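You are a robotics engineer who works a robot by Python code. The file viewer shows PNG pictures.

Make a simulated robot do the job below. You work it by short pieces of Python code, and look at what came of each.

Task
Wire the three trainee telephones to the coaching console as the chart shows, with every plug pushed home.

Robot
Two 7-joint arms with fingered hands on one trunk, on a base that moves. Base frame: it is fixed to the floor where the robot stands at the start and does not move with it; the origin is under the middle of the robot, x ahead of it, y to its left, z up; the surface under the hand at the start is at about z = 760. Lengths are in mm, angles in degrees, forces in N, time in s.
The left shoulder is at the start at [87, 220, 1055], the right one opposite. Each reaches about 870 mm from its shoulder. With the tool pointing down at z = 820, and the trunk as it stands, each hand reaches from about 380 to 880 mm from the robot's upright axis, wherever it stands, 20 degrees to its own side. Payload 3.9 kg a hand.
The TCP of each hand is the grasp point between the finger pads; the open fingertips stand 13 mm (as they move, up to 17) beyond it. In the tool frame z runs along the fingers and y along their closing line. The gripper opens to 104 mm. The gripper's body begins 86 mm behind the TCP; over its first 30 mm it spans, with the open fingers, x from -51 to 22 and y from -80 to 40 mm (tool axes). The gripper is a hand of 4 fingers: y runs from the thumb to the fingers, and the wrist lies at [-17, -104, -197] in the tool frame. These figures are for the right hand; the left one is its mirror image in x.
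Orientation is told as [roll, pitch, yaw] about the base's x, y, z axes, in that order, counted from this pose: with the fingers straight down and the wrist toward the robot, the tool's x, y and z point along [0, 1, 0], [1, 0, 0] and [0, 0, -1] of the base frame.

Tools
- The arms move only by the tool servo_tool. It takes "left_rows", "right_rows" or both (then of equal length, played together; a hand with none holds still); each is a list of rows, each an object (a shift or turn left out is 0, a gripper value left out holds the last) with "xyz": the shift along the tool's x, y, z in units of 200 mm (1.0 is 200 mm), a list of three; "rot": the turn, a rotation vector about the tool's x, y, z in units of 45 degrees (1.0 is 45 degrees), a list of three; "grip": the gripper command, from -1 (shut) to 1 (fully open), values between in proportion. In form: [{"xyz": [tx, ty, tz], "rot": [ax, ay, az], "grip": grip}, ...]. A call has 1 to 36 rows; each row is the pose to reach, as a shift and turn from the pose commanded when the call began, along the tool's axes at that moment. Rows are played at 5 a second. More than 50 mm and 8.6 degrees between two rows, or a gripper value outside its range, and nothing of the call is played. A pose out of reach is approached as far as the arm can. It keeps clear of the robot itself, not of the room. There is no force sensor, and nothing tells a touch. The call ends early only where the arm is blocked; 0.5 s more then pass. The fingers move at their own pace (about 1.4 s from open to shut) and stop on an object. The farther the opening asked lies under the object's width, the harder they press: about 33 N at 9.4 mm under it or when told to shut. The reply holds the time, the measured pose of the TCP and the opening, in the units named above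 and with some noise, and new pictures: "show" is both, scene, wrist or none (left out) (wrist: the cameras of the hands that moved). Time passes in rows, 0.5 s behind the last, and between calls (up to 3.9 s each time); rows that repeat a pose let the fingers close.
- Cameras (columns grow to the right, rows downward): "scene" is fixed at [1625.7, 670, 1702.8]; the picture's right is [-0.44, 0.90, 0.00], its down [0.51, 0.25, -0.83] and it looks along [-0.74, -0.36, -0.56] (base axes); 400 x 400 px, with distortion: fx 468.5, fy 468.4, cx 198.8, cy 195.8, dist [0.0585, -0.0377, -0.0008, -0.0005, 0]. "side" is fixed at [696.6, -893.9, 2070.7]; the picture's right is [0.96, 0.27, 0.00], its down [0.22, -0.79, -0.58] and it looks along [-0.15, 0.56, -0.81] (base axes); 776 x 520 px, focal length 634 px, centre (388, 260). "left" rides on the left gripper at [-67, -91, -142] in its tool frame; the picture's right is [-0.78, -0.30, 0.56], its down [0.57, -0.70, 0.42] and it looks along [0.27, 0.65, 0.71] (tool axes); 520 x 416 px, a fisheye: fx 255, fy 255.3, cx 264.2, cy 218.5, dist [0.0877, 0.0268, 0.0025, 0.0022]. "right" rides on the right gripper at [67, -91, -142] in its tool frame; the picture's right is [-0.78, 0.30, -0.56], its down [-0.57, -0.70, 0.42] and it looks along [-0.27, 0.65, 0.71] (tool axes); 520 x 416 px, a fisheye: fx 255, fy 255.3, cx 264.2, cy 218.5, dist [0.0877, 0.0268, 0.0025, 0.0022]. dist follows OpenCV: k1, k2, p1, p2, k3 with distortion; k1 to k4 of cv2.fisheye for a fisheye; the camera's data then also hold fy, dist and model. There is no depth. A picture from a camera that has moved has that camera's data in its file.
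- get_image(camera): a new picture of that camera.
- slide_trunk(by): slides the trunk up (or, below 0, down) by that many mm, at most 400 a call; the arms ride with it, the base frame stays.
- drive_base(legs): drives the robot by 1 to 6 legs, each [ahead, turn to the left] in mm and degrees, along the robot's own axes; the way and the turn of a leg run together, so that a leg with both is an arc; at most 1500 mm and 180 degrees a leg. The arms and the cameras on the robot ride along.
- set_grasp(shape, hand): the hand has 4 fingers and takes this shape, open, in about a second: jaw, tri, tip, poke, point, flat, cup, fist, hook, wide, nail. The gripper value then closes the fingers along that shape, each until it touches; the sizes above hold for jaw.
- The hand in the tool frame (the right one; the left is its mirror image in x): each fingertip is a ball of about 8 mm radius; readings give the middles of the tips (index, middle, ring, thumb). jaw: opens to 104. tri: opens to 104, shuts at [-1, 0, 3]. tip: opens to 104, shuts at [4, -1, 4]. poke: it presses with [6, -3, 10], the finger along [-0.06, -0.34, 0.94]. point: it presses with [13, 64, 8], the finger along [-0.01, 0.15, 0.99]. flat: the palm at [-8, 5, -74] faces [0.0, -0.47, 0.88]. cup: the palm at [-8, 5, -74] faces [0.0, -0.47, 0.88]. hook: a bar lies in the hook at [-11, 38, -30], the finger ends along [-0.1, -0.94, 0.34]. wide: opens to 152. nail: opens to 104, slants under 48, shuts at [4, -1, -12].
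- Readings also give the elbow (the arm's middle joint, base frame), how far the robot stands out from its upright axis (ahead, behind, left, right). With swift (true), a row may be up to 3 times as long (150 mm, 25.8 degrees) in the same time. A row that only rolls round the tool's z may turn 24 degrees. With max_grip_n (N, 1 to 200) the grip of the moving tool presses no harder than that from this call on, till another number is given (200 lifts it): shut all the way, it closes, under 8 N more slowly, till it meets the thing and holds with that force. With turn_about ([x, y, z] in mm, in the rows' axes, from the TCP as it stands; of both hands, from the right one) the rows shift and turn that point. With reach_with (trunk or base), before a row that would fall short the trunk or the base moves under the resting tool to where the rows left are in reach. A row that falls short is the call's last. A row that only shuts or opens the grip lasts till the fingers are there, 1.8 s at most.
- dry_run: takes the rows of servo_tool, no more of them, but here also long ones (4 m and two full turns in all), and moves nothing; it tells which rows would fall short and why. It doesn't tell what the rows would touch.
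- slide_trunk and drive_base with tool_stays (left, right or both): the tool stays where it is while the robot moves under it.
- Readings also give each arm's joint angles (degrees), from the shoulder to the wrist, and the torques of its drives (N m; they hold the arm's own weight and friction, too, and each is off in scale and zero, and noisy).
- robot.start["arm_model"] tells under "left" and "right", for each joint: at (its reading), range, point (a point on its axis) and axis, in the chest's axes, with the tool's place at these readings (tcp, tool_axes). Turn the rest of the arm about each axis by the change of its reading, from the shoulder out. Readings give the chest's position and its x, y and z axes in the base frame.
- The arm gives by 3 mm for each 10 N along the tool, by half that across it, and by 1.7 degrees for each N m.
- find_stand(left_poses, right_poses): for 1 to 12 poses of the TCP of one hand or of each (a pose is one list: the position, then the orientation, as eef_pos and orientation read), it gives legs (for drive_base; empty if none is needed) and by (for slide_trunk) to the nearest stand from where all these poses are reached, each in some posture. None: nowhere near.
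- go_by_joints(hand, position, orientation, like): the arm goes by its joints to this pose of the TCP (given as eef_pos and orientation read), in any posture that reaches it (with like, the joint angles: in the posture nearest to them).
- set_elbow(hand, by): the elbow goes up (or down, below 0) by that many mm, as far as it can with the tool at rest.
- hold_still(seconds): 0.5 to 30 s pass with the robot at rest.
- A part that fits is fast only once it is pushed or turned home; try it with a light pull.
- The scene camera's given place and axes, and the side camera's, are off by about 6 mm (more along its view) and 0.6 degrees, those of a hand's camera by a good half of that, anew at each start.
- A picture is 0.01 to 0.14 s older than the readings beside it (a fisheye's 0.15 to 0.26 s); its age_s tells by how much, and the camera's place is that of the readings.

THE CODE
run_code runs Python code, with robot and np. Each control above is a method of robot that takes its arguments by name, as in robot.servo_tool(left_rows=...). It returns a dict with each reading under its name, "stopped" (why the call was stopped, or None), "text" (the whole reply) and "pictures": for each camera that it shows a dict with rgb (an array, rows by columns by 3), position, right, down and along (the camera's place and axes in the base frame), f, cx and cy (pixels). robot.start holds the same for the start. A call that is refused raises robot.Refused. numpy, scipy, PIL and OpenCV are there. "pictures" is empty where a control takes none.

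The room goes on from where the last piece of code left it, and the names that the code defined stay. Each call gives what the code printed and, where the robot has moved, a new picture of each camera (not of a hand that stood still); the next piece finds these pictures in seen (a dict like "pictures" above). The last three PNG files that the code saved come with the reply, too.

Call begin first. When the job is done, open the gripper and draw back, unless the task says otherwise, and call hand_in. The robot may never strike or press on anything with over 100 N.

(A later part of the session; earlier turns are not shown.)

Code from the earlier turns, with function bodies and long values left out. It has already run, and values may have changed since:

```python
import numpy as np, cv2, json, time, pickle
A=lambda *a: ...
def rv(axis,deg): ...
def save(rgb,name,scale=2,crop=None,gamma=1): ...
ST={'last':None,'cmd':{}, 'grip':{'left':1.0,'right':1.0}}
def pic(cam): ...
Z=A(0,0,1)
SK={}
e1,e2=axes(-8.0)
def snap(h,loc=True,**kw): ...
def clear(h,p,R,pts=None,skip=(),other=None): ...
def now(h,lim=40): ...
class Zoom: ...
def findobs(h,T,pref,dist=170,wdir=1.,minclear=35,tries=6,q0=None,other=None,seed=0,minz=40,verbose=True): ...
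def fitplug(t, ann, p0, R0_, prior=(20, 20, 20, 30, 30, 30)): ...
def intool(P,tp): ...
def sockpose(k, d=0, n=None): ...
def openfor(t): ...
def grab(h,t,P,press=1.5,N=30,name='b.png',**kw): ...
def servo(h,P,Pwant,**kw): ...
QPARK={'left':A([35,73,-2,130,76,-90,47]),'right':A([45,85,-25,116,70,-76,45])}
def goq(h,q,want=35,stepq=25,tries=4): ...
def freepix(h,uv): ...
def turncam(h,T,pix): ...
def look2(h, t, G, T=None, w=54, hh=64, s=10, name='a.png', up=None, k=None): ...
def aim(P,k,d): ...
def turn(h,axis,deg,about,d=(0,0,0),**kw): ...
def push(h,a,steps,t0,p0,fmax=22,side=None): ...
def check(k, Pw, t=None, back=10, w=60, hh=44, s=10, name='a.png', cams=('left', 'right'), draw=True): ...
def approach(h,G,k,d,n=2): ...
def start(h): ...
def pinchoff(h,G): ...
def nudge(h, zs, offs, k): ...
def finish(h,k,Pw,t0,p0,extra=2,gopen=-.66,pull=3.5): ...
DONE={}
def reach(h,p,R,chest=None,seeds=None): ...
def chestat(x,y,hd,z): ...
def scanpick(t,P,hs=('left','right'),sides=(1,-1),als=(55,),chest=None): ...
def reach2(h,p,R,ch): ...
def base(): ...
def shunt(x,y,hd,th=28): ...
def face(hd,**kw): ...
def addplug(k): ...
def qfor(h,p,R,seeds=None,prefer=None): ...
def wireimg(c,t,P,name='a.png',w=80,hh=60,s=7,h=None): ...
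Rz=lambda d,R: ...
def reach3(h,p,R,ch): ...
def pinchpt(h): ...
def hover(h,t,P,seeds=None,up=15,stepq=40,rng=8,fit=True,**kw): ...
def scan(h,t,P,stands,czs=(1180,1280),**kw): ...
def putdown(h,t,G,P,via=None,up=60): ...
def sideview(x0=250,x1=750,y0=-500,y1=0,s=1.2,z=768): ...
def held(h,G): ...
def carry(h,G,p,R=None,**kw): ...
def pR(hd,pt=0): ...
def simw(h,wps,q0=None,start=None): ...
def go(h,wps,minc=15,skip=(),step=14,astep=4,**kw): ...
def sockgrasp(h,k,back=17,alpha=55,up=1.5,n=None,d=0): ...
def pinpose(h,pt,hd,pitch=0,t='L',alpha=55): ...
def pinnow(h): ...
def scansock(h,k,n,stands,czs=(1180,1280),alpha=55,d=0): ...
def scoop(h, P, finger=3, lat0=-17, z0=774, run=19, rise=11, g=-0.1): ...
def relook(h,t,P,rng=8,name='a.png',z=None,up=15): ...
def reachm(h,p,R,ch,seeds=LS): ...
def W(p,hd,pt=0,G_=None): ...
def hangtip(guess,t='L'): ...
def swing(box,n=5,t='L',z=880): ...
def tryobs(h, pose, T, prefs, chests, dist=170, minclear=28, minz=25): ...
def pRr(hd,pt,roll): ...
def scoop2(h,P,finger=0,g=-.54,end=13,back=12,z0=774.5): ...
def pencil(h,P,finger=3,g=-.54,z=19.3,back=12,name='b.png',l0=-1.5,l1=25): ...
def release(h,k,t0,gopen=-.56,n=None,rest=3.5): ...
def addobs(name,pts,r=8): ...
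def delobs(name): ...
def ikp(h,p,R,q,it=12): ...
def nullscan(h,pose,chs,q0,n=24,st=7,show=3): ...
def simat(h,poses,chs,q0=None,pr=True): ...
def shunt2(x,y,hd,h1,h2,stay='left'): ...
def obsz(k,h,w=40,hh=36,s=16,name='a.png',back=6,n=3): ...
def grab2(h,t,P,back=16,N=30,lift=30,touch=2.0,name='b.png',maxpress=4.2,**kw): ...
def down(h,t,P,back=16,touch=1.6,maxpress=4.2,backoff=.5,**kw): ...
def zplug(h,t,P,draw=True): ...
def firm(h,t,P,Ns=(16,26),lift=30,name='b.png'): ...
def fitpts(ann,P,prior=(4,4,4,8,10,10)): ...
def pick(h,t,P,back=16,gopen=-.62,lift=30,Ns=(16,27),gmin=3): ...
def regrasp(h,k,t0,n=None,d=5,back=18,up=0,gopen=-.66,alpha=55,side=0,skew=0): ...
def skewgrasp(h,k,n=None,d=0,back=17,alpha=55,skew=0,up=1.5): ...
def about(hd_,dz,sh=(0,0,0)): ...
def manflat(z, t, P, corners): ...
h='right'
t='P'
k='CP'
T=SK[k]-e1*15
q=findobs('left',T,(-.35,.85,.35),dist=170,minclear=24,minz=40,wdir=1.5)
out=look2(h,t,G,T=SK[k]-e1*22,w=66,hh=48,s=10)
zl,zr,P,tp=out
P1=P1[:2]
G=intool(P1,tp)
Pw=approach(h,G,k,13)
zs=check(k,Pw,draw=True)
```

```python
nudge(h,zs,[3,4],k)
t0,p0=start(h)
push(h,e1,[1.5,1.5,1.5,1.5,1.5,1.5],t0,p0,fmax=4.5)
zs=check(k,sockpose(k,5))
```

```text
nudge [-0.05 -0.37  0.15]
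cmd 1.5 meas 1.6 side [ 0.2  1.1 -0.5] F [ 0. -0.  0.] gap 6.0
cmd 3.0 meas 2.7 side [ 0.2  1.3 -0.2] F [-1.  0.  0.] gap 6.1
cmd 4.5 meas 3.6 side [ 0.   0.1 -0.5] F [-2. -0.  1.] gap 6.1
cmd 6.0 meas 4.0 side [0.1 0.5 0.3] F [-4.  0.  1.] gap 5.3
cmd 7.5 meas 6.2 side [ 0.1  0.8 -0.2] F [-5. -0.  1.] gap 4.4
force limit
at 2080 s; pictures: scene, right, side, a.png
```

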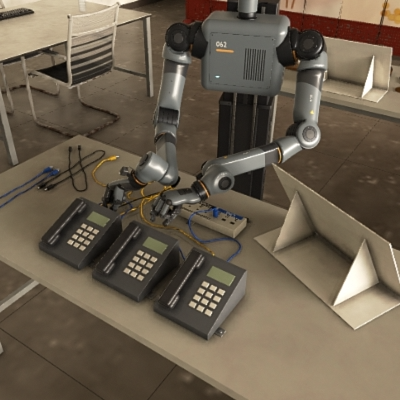

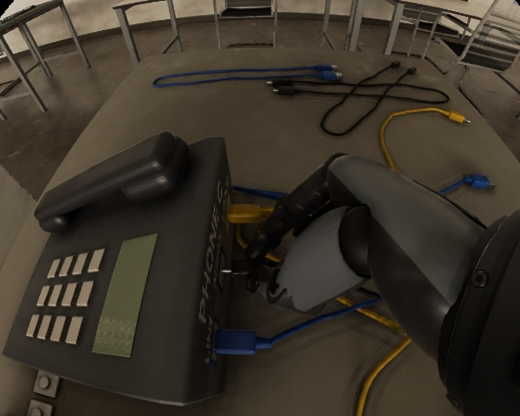

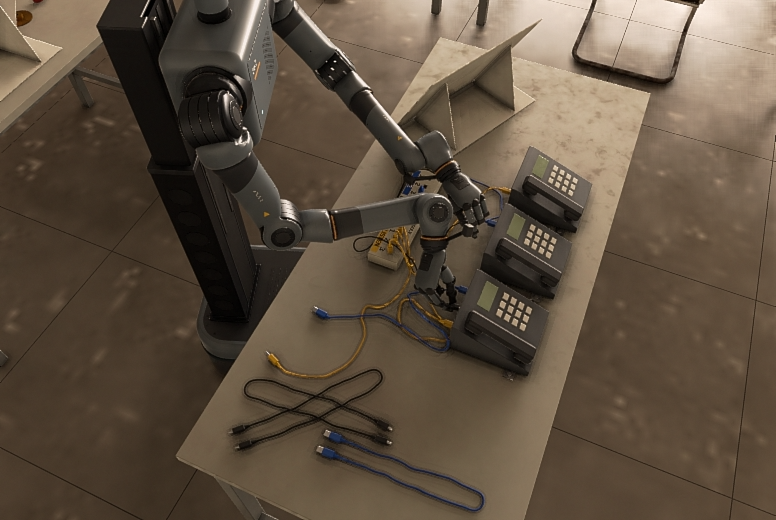

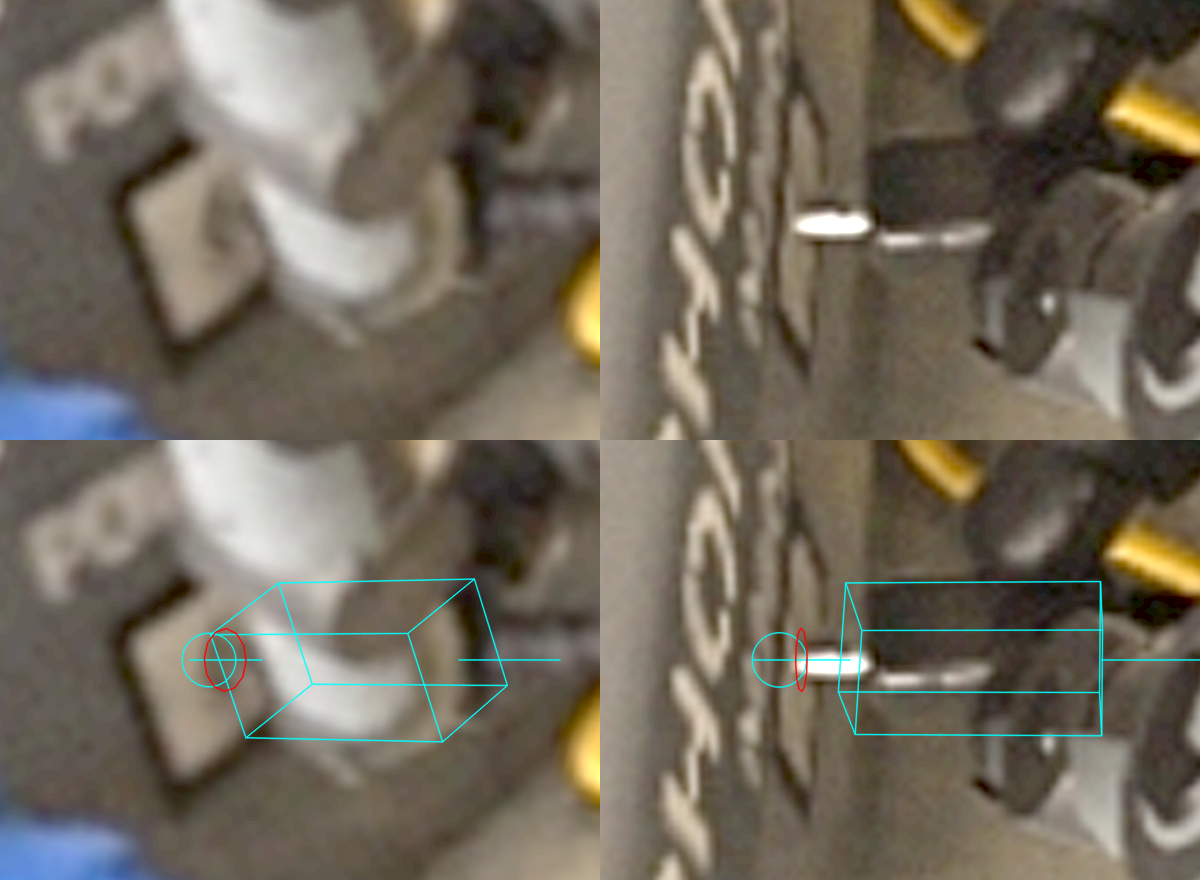

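```python
nudge(h,zs,[-8,-11],k)
push(h,e1,[1.2,1.2,1.2],t0,p0,fmax=9)
zs=check(k,sockpose(k,5))
```

```text
nudge [ 0.14  1.03 -0.36]
cmd 8.7 meas 4.6 side [-0.1 -0.6 -1. ] F [-6. -1.  1.] gap 4.4
cmd 9.9 meas 5.1 side [-0.1 -0.7 -0.6] F [-7. -1.  2.] gap 4.4
cmd 11.1 meas 5.9 side [-0.1 -0.6  0. ] F [-8. -0.  2.] gap 4.4
at 2083 s; pictures: scene, side, a.png
```

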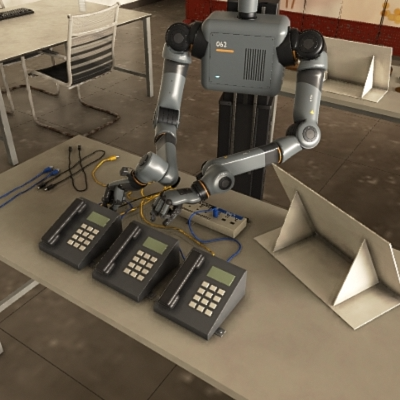

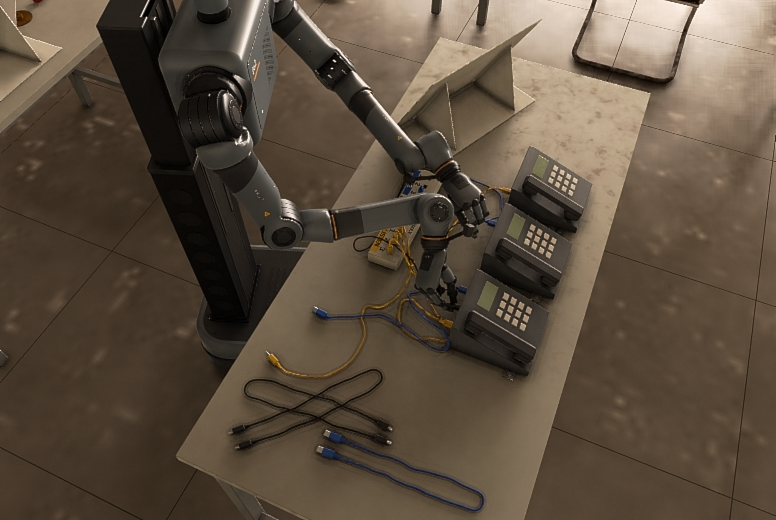

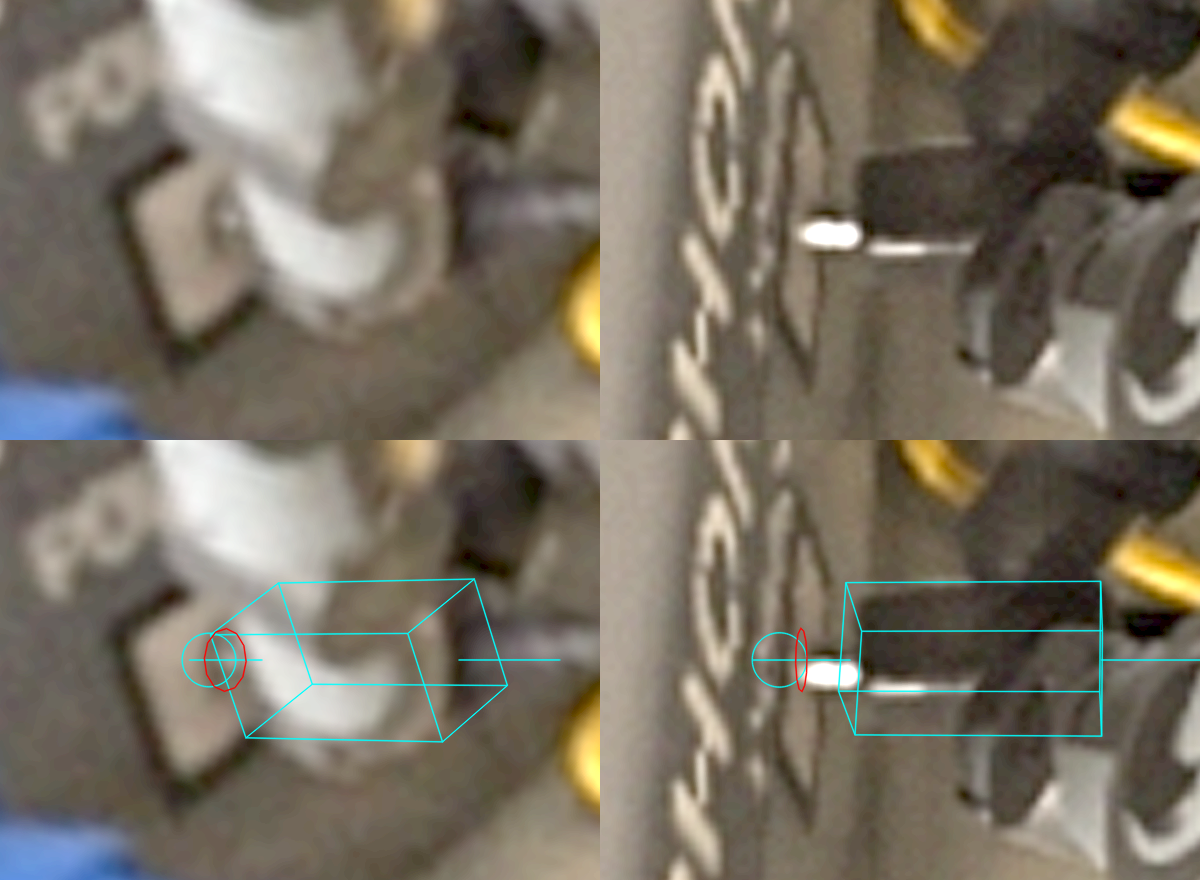

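```python
nudge(h,zs,[-8,-9],k)
push(h,e1,[1.2,1.2,1.2,1.2,1.2],t0,p0,fmax=14)
zs=check(k,sockpose(k,3))
```

```text
nudge [ 0.11  0.75 -0.51]
cmd 12.3 meas 8.2 side [0.  0.3 0.5] F [-10.   0.   2.] gap 4.4
cmd 13.5 meas 8.2 side [-0.  -0.2  1.5] F [-12.  -0.   1.] gap 4.5
cmd 14.7 meas 10.0 side [ 0.2  1.7 -0.2] F [-11.  -0.   3.] gap 4.5
cmd 15.9 meas 10.4 side [ 0.1  0.5 -0.1] F [-11.   0.   2.] gap 4.5
cmd 17.1 meas 13.4 side [0.1 1.1 0.4] F [-12.   0.   2.] gap 4.5
at 2087 s; pictures: scene, right, side, a.png
```

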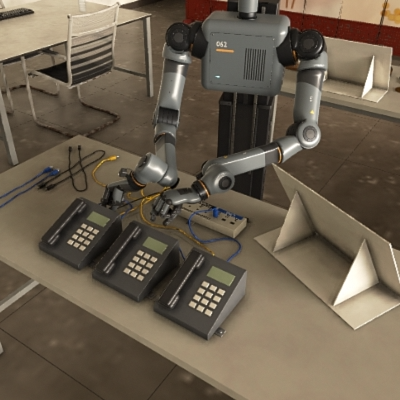

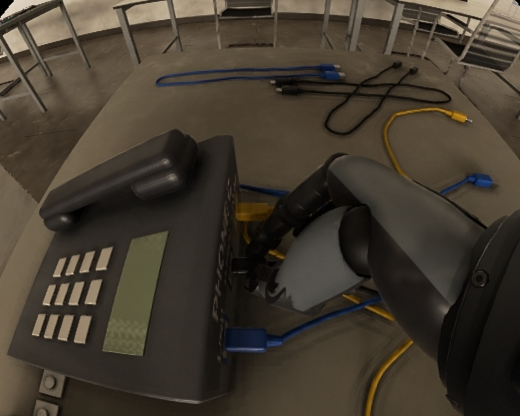

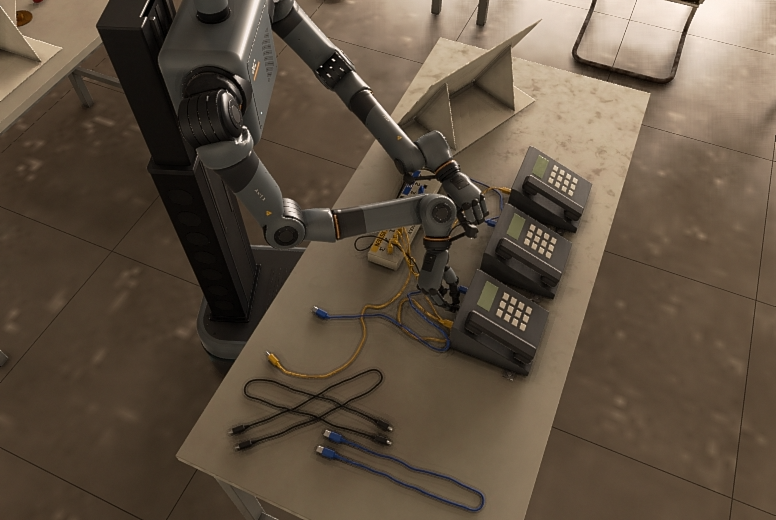

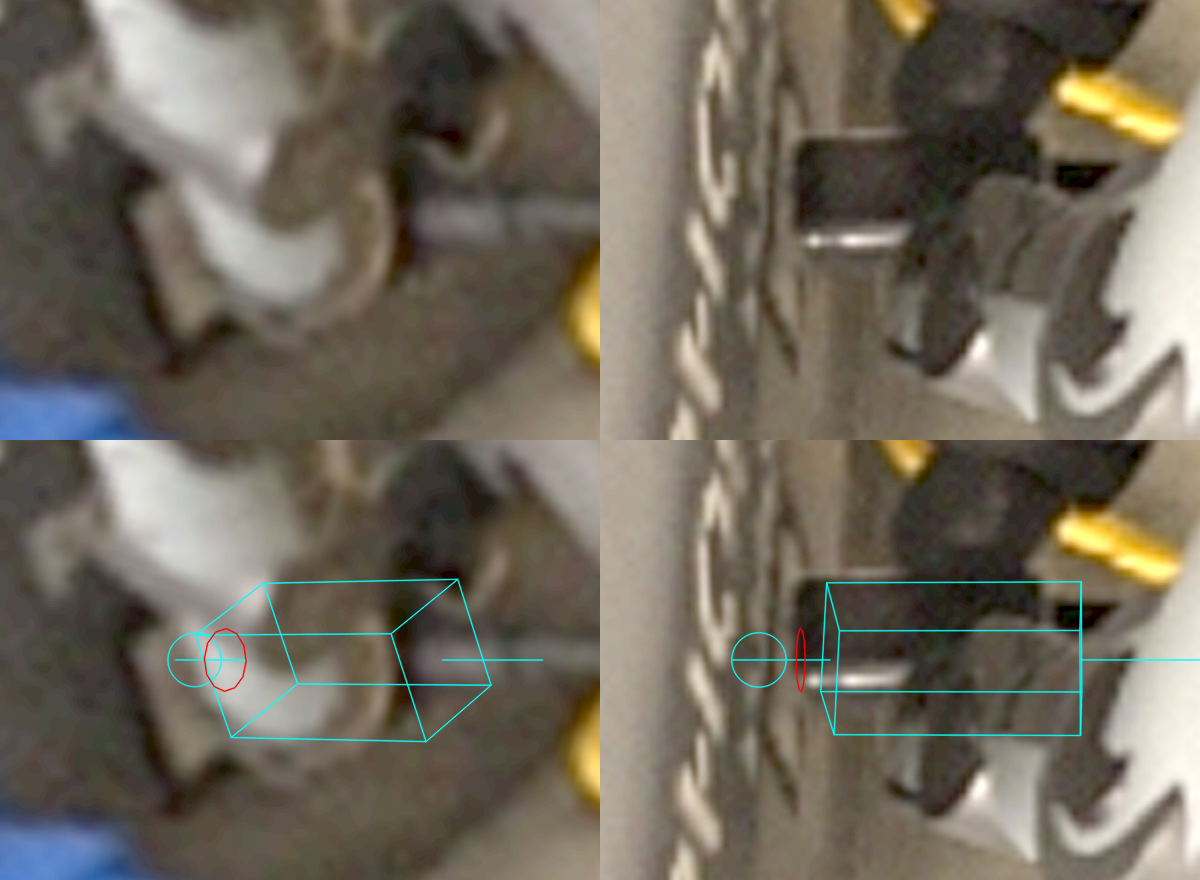

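```python
push(h,e1,[1.2,1.2,1.2,1.0,1.0],t0,p0,fmax=17.5)
zs=check(k,sockpose(k,0))
```

```text
cmd 18.3 meas 13.5 side [0.2 1.2 0.4] F [-14.   0.   2.] gap 4.3
cmd 19.5 meas 13.7 side [0.2 1.3 0.5] F [-16.   1.   1.] gap 4.4
cmd 20.7 meas 13.7 side [0.2 1.4 0.4] F [-17.   1.   2.] gap 4.4
cmd 21.7 meas 14.7 side [0.1 0.4 1.1] F [-14.   0.   4.] gap 4.5
cmd 22.7 meas 15.4 side [0.2 1.4 0.7] F [-15.   0.   4.] gap 4.5
at 2091 s; pictures: scene, right, side, a.png
```

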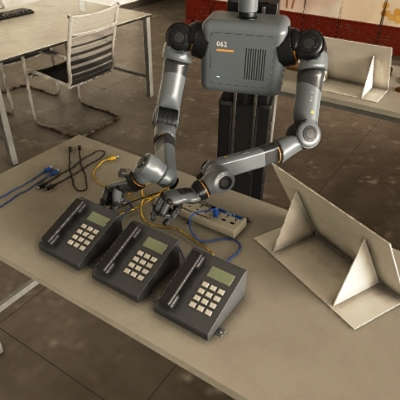

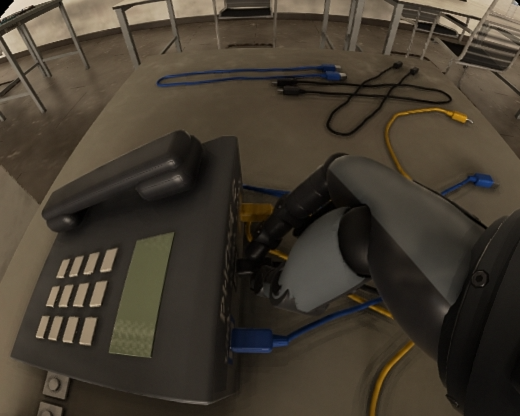

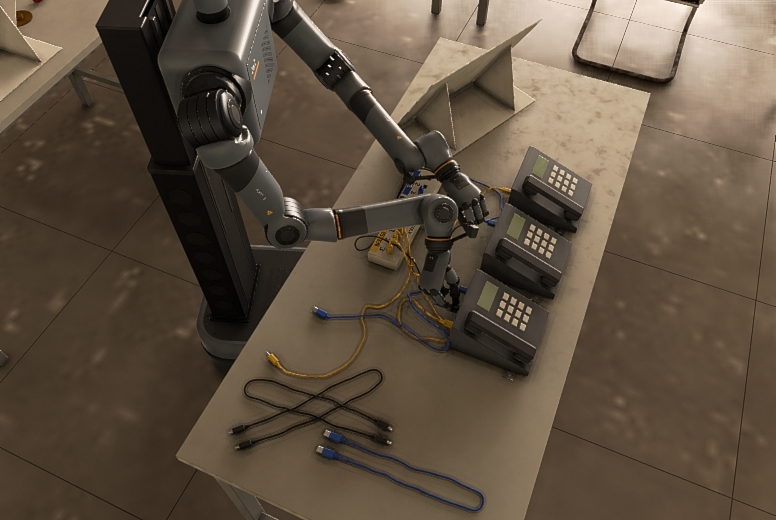

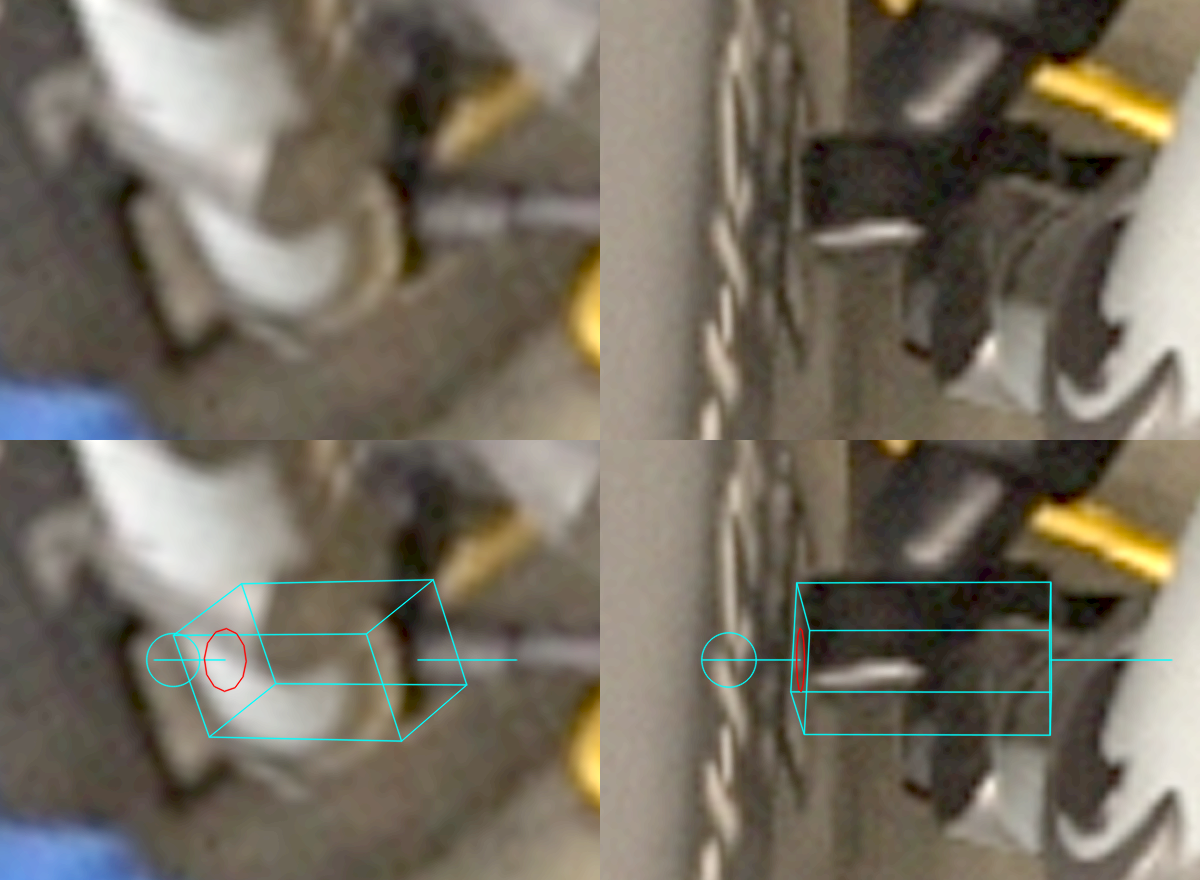

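```python
release(h,k,t0,gopen=-.67)
p,R=ST['cmd'][h]
print(np.round(R,2))
```

```text
F before opening [-2.56  0.45  1.41]
open 17.3
[[ 0.72 -0.42  0.56]
 [-0.42 -0.9  -0.13]
 [ 0.55 -0.14 -0.82]]
at 2095 s; pictures: scene, right, side
```

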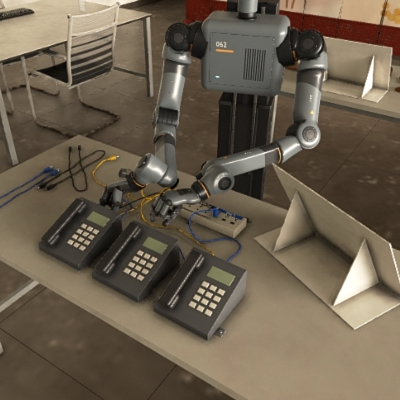

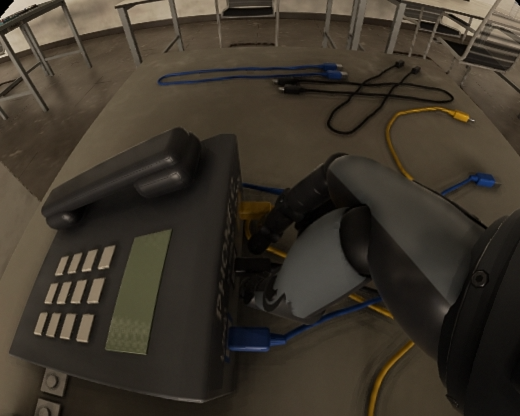

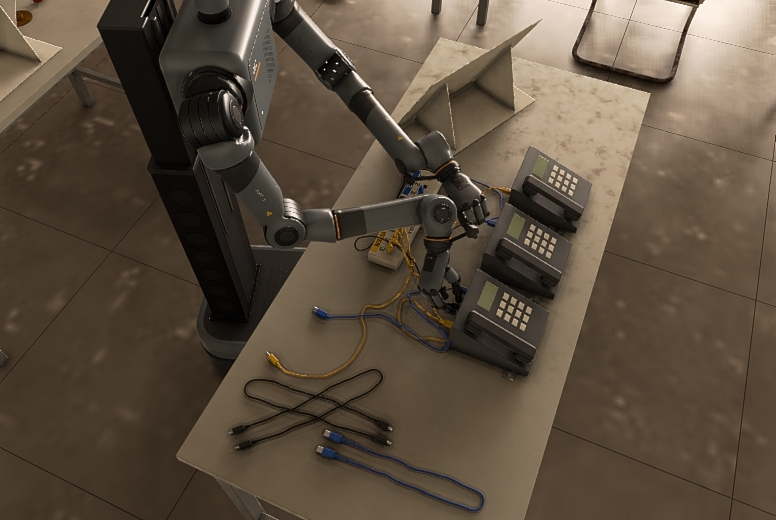

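```python
go(h,[(p+Z*12-e1*3,R),(p+Z*32-e1*8,R)],skip=('plugC',),minc=10,step=8)
zs=check(k,sockpose(k,0),w=50,hh=36,s=14)
```

```text
sim right err 0 margin 17 [ 15.   0.  -7.  81. -40. -98. 147.] {'phoneC': (8, 'hand5'), 'hsC': (26, 'hand0'), 'plugCY': (6, 'hand1'), 'plugCL': (14, 'hand5')}
every row is in reach
right fingertips at the last pose, as now bent (base frame): [[634.0, -134.0, 832.0], [600.0, -103.0, 866.0], [584.0, -90.0, 862.0], [641.0, -100.0, 834.0]]
Traceback (most recent call last):
  File "code310", line 1, in <module>
    go(h,[(p+Z*12-e1*3,R),(p+Z*32-e1*8,R)],skip=('plugC',),minc=10,step=8)
    ~~^^^^^^^^^^^^^^^^^^^^^^^^^^^^^^^^^^^^^^^^^^^^^^^^^^^^^^^^^^^^^^^^^^^^
  File "code113", line 13, in go
    if bad or 'every row is in reach' not in r['text']: print(r['text'][:600]); raise RuntimeError('not played %s'%bad)
                                                                                ^^^^^^^^^^^^^^^^^^^^^^^^^^^^^^^^^^^^^^^
RuntimeError: not played {'phoneC': (8, 'hand5')}
at 2095 s; pictures: scene, side
```

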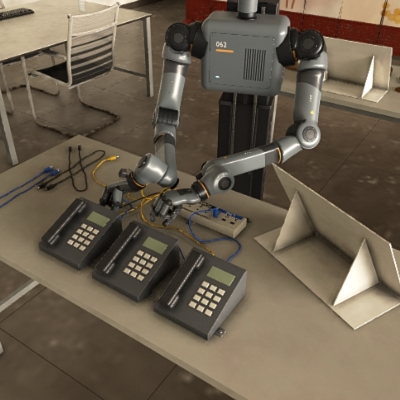

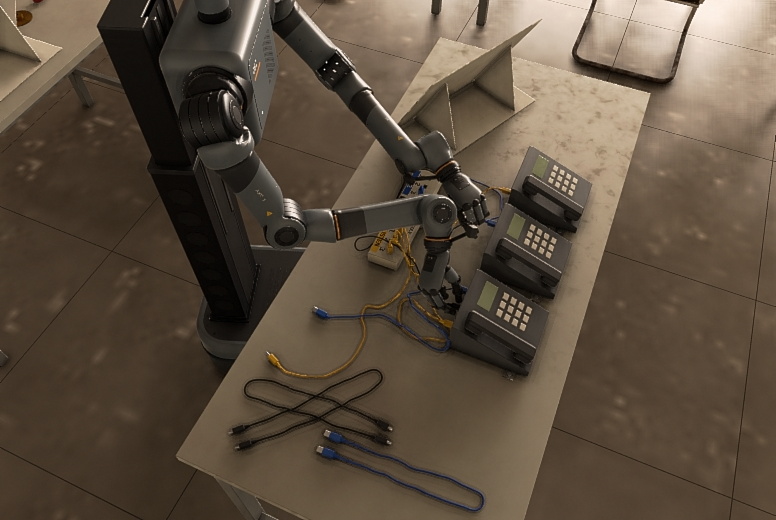

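```python
go(h,[(p+Z*12-e1*3,R),(p+Z*32-e1*6,R)],skip=('plugC',),minc=6,step=8)
zs=check(k,sockpose(k,0),w=50,hh=36,s=14)
```

```text
sim right err 0 margin 17 [ 15.   1.  -7.  80. -39. -98. 147.] {'phoneC': (8, 'hand5'), 'hsC': (26, 'hand0'), 'plugCY': (6, 'hand1'), 'plugCL': (14, 'hand5')}
right t 2096.5 pos [ 632.9 -116.2  832. ] rpy [  34.1    8.  -114.7] gap 17.3 err [-1.26 -0.43 -2.54] [-0.24 -0.1   0.29] 
   q [  15.4    9.7  -16.4   82.2  -28.1 -102.3  153.7] elbow [ 237.  -119.4  963.9] stopped None
at 2098 s; pictures: scene, right, side, a.png
```

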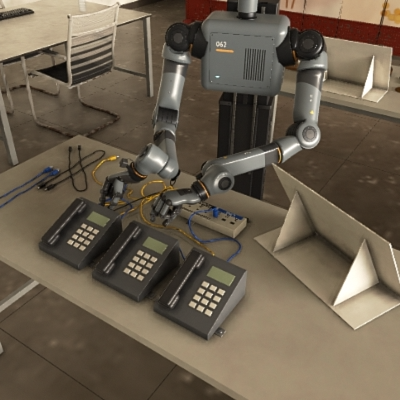

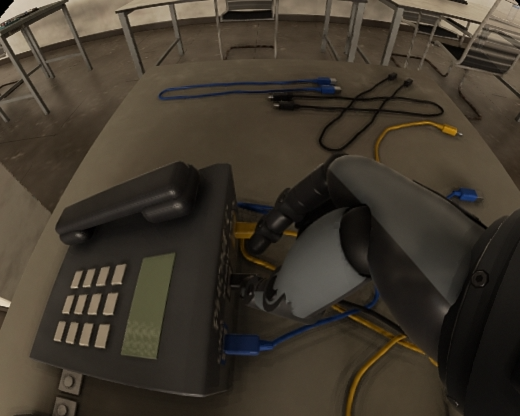

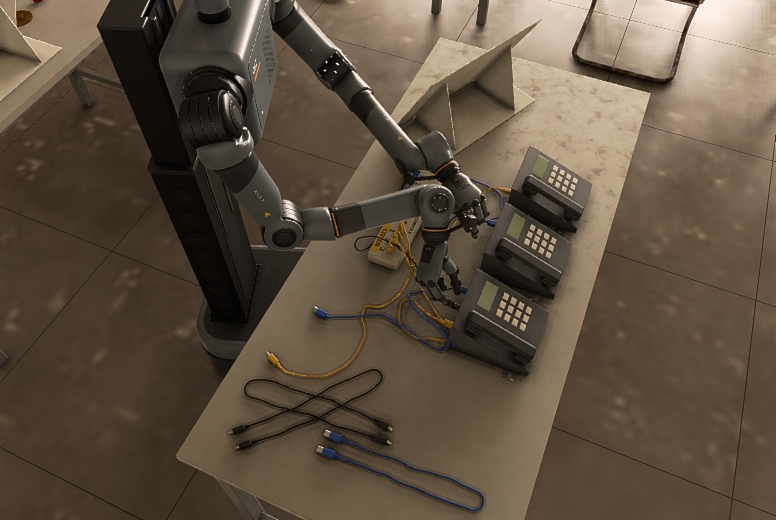

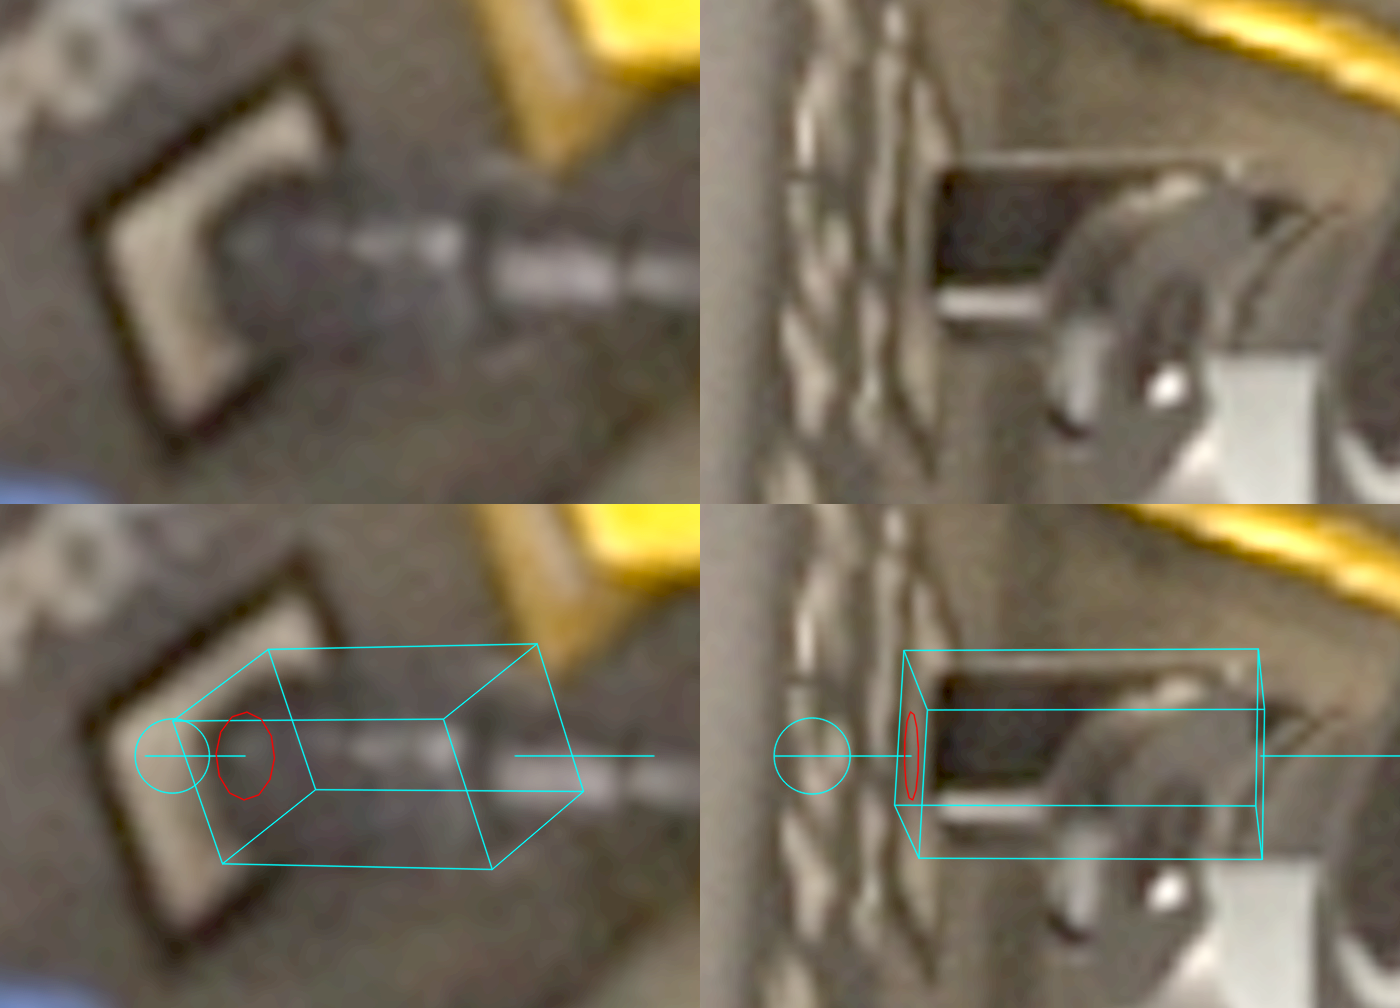

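```python
c=snap(h,verbose=False)
print('cam rel', (c['position']-SK[k])@e1,(c['position']-SK[k])@e2,(c['position']-SK[k])[2])
p,R=ST['cmd'][h]
for ang in (3,4,5,6):
    R2=rv(e2,ang)@R
    camt=R.T@(A(c['position'])-p)
    cam=p+R2@camt
    print(ang,(cam-SK[k])@e1, {k_:v for k_,v in clear(h,p-e2*10,R2).items() if v[0]<30})
```

```text
cam rel -33.666977858770174 73.62902332310226 198.15820951175203
3 -25.084545396319264 {'phoneC': (11, 'hand5'), 'hsC': (25, 'hand5'), 'plugCY': (17, 'hand0'), 'plugCL': (24, 'hand5')}
4 -22.223754516024968 {'phoneC': (11, 'hand5'), 'hsC': (25, 'hand5'), 'plugCY': (17, 'hand0'), 'plugCL': (24, 'hand5')}
5 -19.36442608612755 {'phoneC': (11, 'hand5'), 'hsC': (25, 'hand5'), 'plugCY': (17, 'hand0'), 'plugCL': (24, 'hand5')}
6 -16.50743108576593 {'phoneC': (11, 'hand5'), 'hsC': (25, 'hand5'), 'plugCY': (17, 'hand0'), 'plugCL': (24, 'hand5')}
at 2098 s; pictures: scene, side
```

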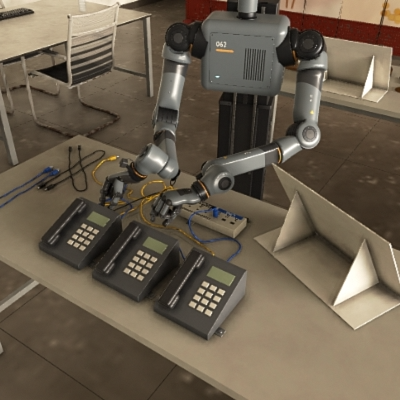

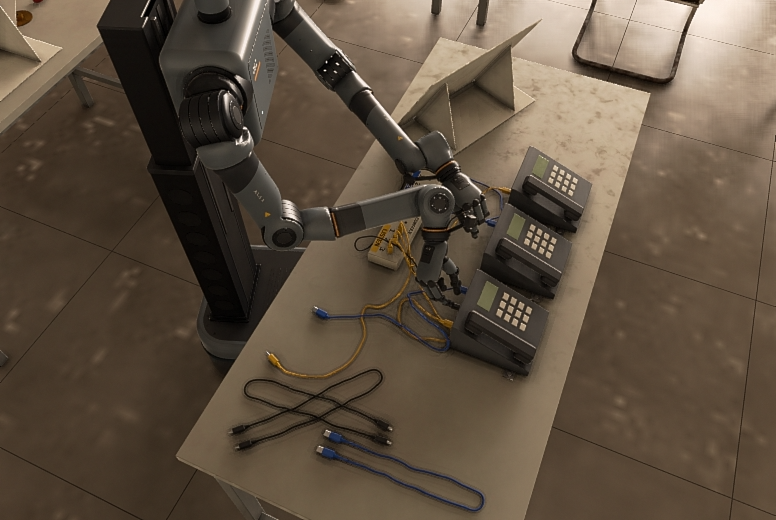

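```python
def multi(h,n=4):
    cs=[snap(h,verbose=False)]+[pic(h) for i in range(n-1)]
    c=dict(cs[0]); c['rgb']=np.mean([x['rgb'] for x in cs],0).astype(np.uint8); return c
R2=rv(e2,13)@R; p2=p-e1*6+Z*2
print(((p2+R2@camt)-SK[k])@e1)
go(h,[(p2,R2)],skip=('plugC',),minc=6,step=8)
c=multi(h)
print('cam rel', (c['position']-SK[k])@e1)
zs=[Zoom(c,SK[kk]-e1*8,w=40,h=30,s=16,up=-e2) for kk in ('CY','CP','CL')]
save(np.hstack([z.im for z in zs]),'a.png',1)
```

```text
-2.6467483618535255
sim right err 0 margin 9 [  22.   -0.   -2.   75.  -36. -106.  137.] {'phoneC': (14, 'hand5'), 'hsC': (32, 'hand0'), 'plugCY': (18, 'hand0'), 'plugCL': (19, 'hand5')}
right t 2099.2 pos [ 628.3 -114.6  835.7] rpy [  21.4    4.1 -115.8] gap 17.3 err [ 0.08  0.33 -0.84] [-0.07  0.1   0.57] 
   q [  21.7    8.8  -12.8   77.3  -22.5 -110.7  144.1] elbow [ 266.9 -106.9  978.6] stopped None
cam rel -1.5893829909008501
at 2100 s; pictures: scene, right, side, a.png
```

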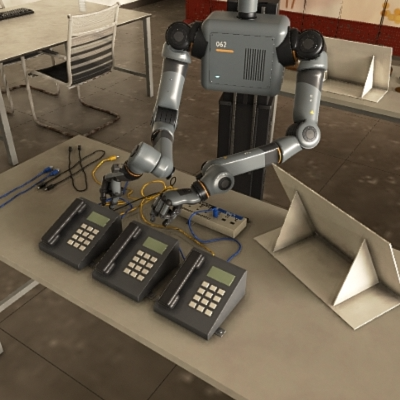

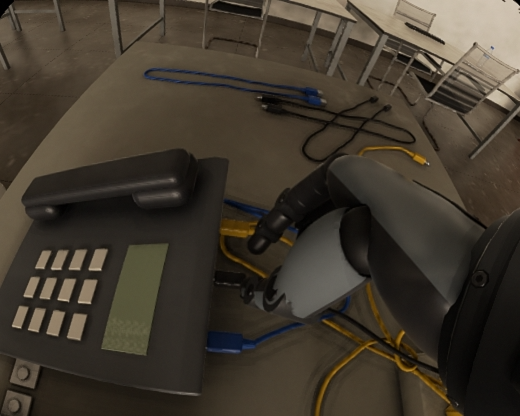

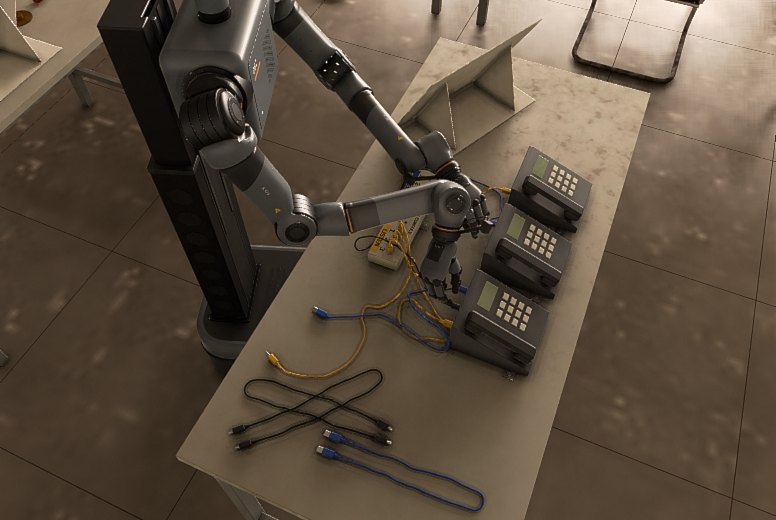

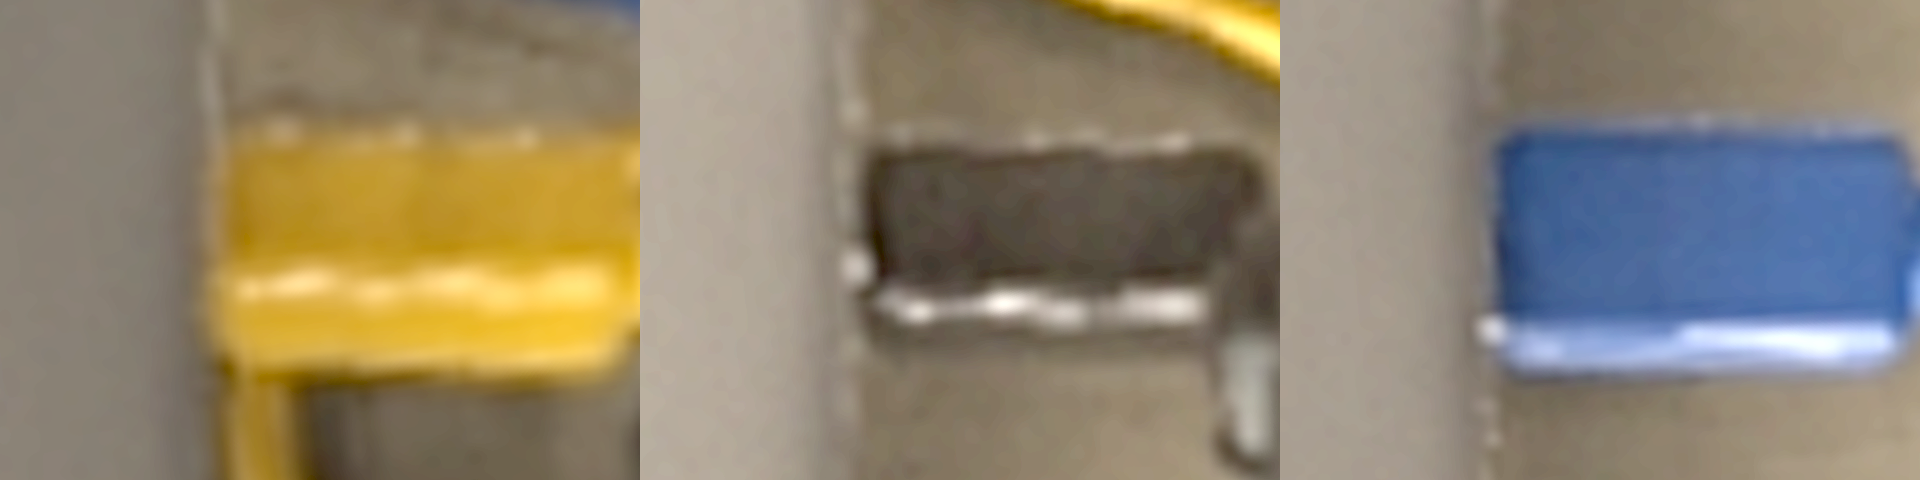

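```python
DONE[k]='K1'; addplug(k)
p,R=ST['cmd'][h]
go(h,[(p+Z*40-e1*15,rv(e2,-10)@R),(p+Z*110-e1*40,rv(e2,-13)@R)],skip=('plugC',),minc=10)
r=goq('left',QPARK,want=22)
im=sideview(250,750,-250,400,s=1.8)
print(type(im))
```

```text
sim right err 0 margin 7 [  14.  -10.   -2.  100.  -55. -107.  129.] {'phoneC': (25, 'hand5')}
right t 2102.2 pos [ 588.  -110.2  945.7] rpy [  33.6    7.9 -114.7] gap 17.3 err [-0.61 -0.83 -0.84] [-0.12  0.4   0.36] 
   q [  13.7    1.9  -10.6  101.7  -41.4 -115.1  136.1] elbow [220.2 -86.4 958.7] stopped None
Traceback (most recent call last):
  File "code314", line 4, in <module>
    r=goq('left',QPARK,want=22)
TypeError: float() argument must be a string or a real number, not 'dict'
at 2102 s; pictures: scene, right, side
```

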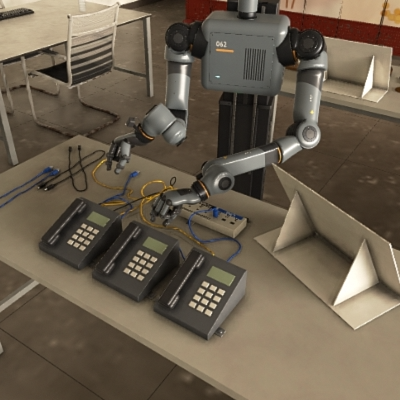

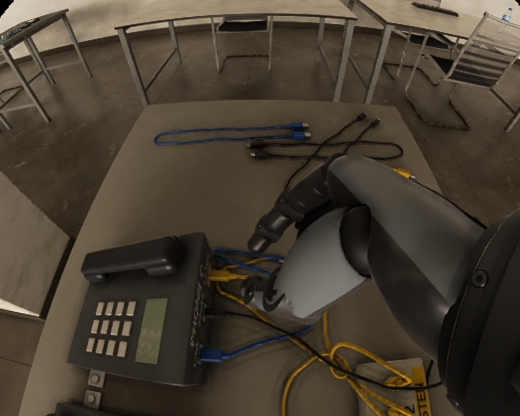

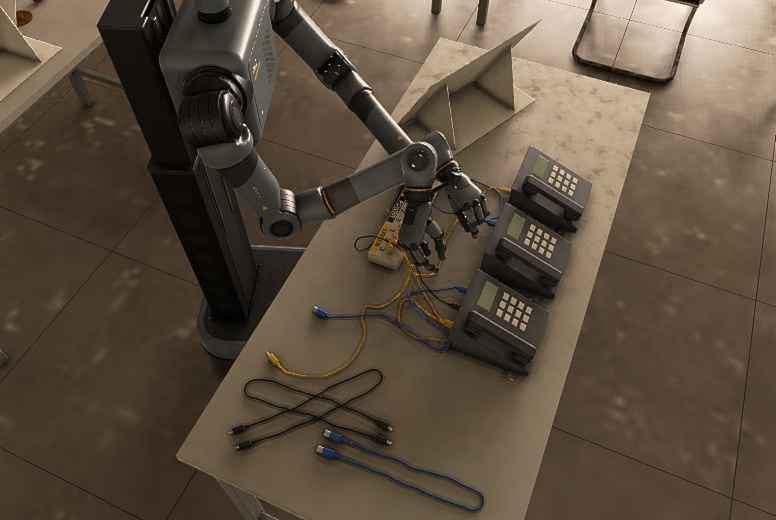

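```python
print(QPARK)
r=goq('left',QPARK['left'],want=22)
cs=pic('side')
save(cs['rgb'],'b.png',scale=5,crop=(320,140,520,340),gamma=.7)
c=snap('right'); save(c['rgb'],'c.png',scale=4,crop=(180,230,520,416),gamma=.7)
```

```text
{'left': array([ 35.,  73.,  -2., 130.,  76., -90.,  47.]), 'right': array([ 45.,  85., -25., 116.,  70., -76.,  45.])}
off plan [ 52.  22. -30. 116.  54. -33.  19.] [99.2, 59.3, -74.5, 116.4, 142.2, 13.4, -23.1]
goq vias 0 clear 22
left t 2114.2 pos [ 464.   433.5 1220.5] rpy [-7.1 -2.7  5. ] gap 20.1 err [ 0.64 -0.46 -0.39] [-0.04  0.07  0.  ] 
   q [ 36.2  83.5  -5.5 130.3  82.2 -81.6  48.9] elbow [  74.2  617.7 1241.3] stopped None
left clear {}
no sockets seen
at 2115 s; pictures: scene, left, side, b.png, c.png
```

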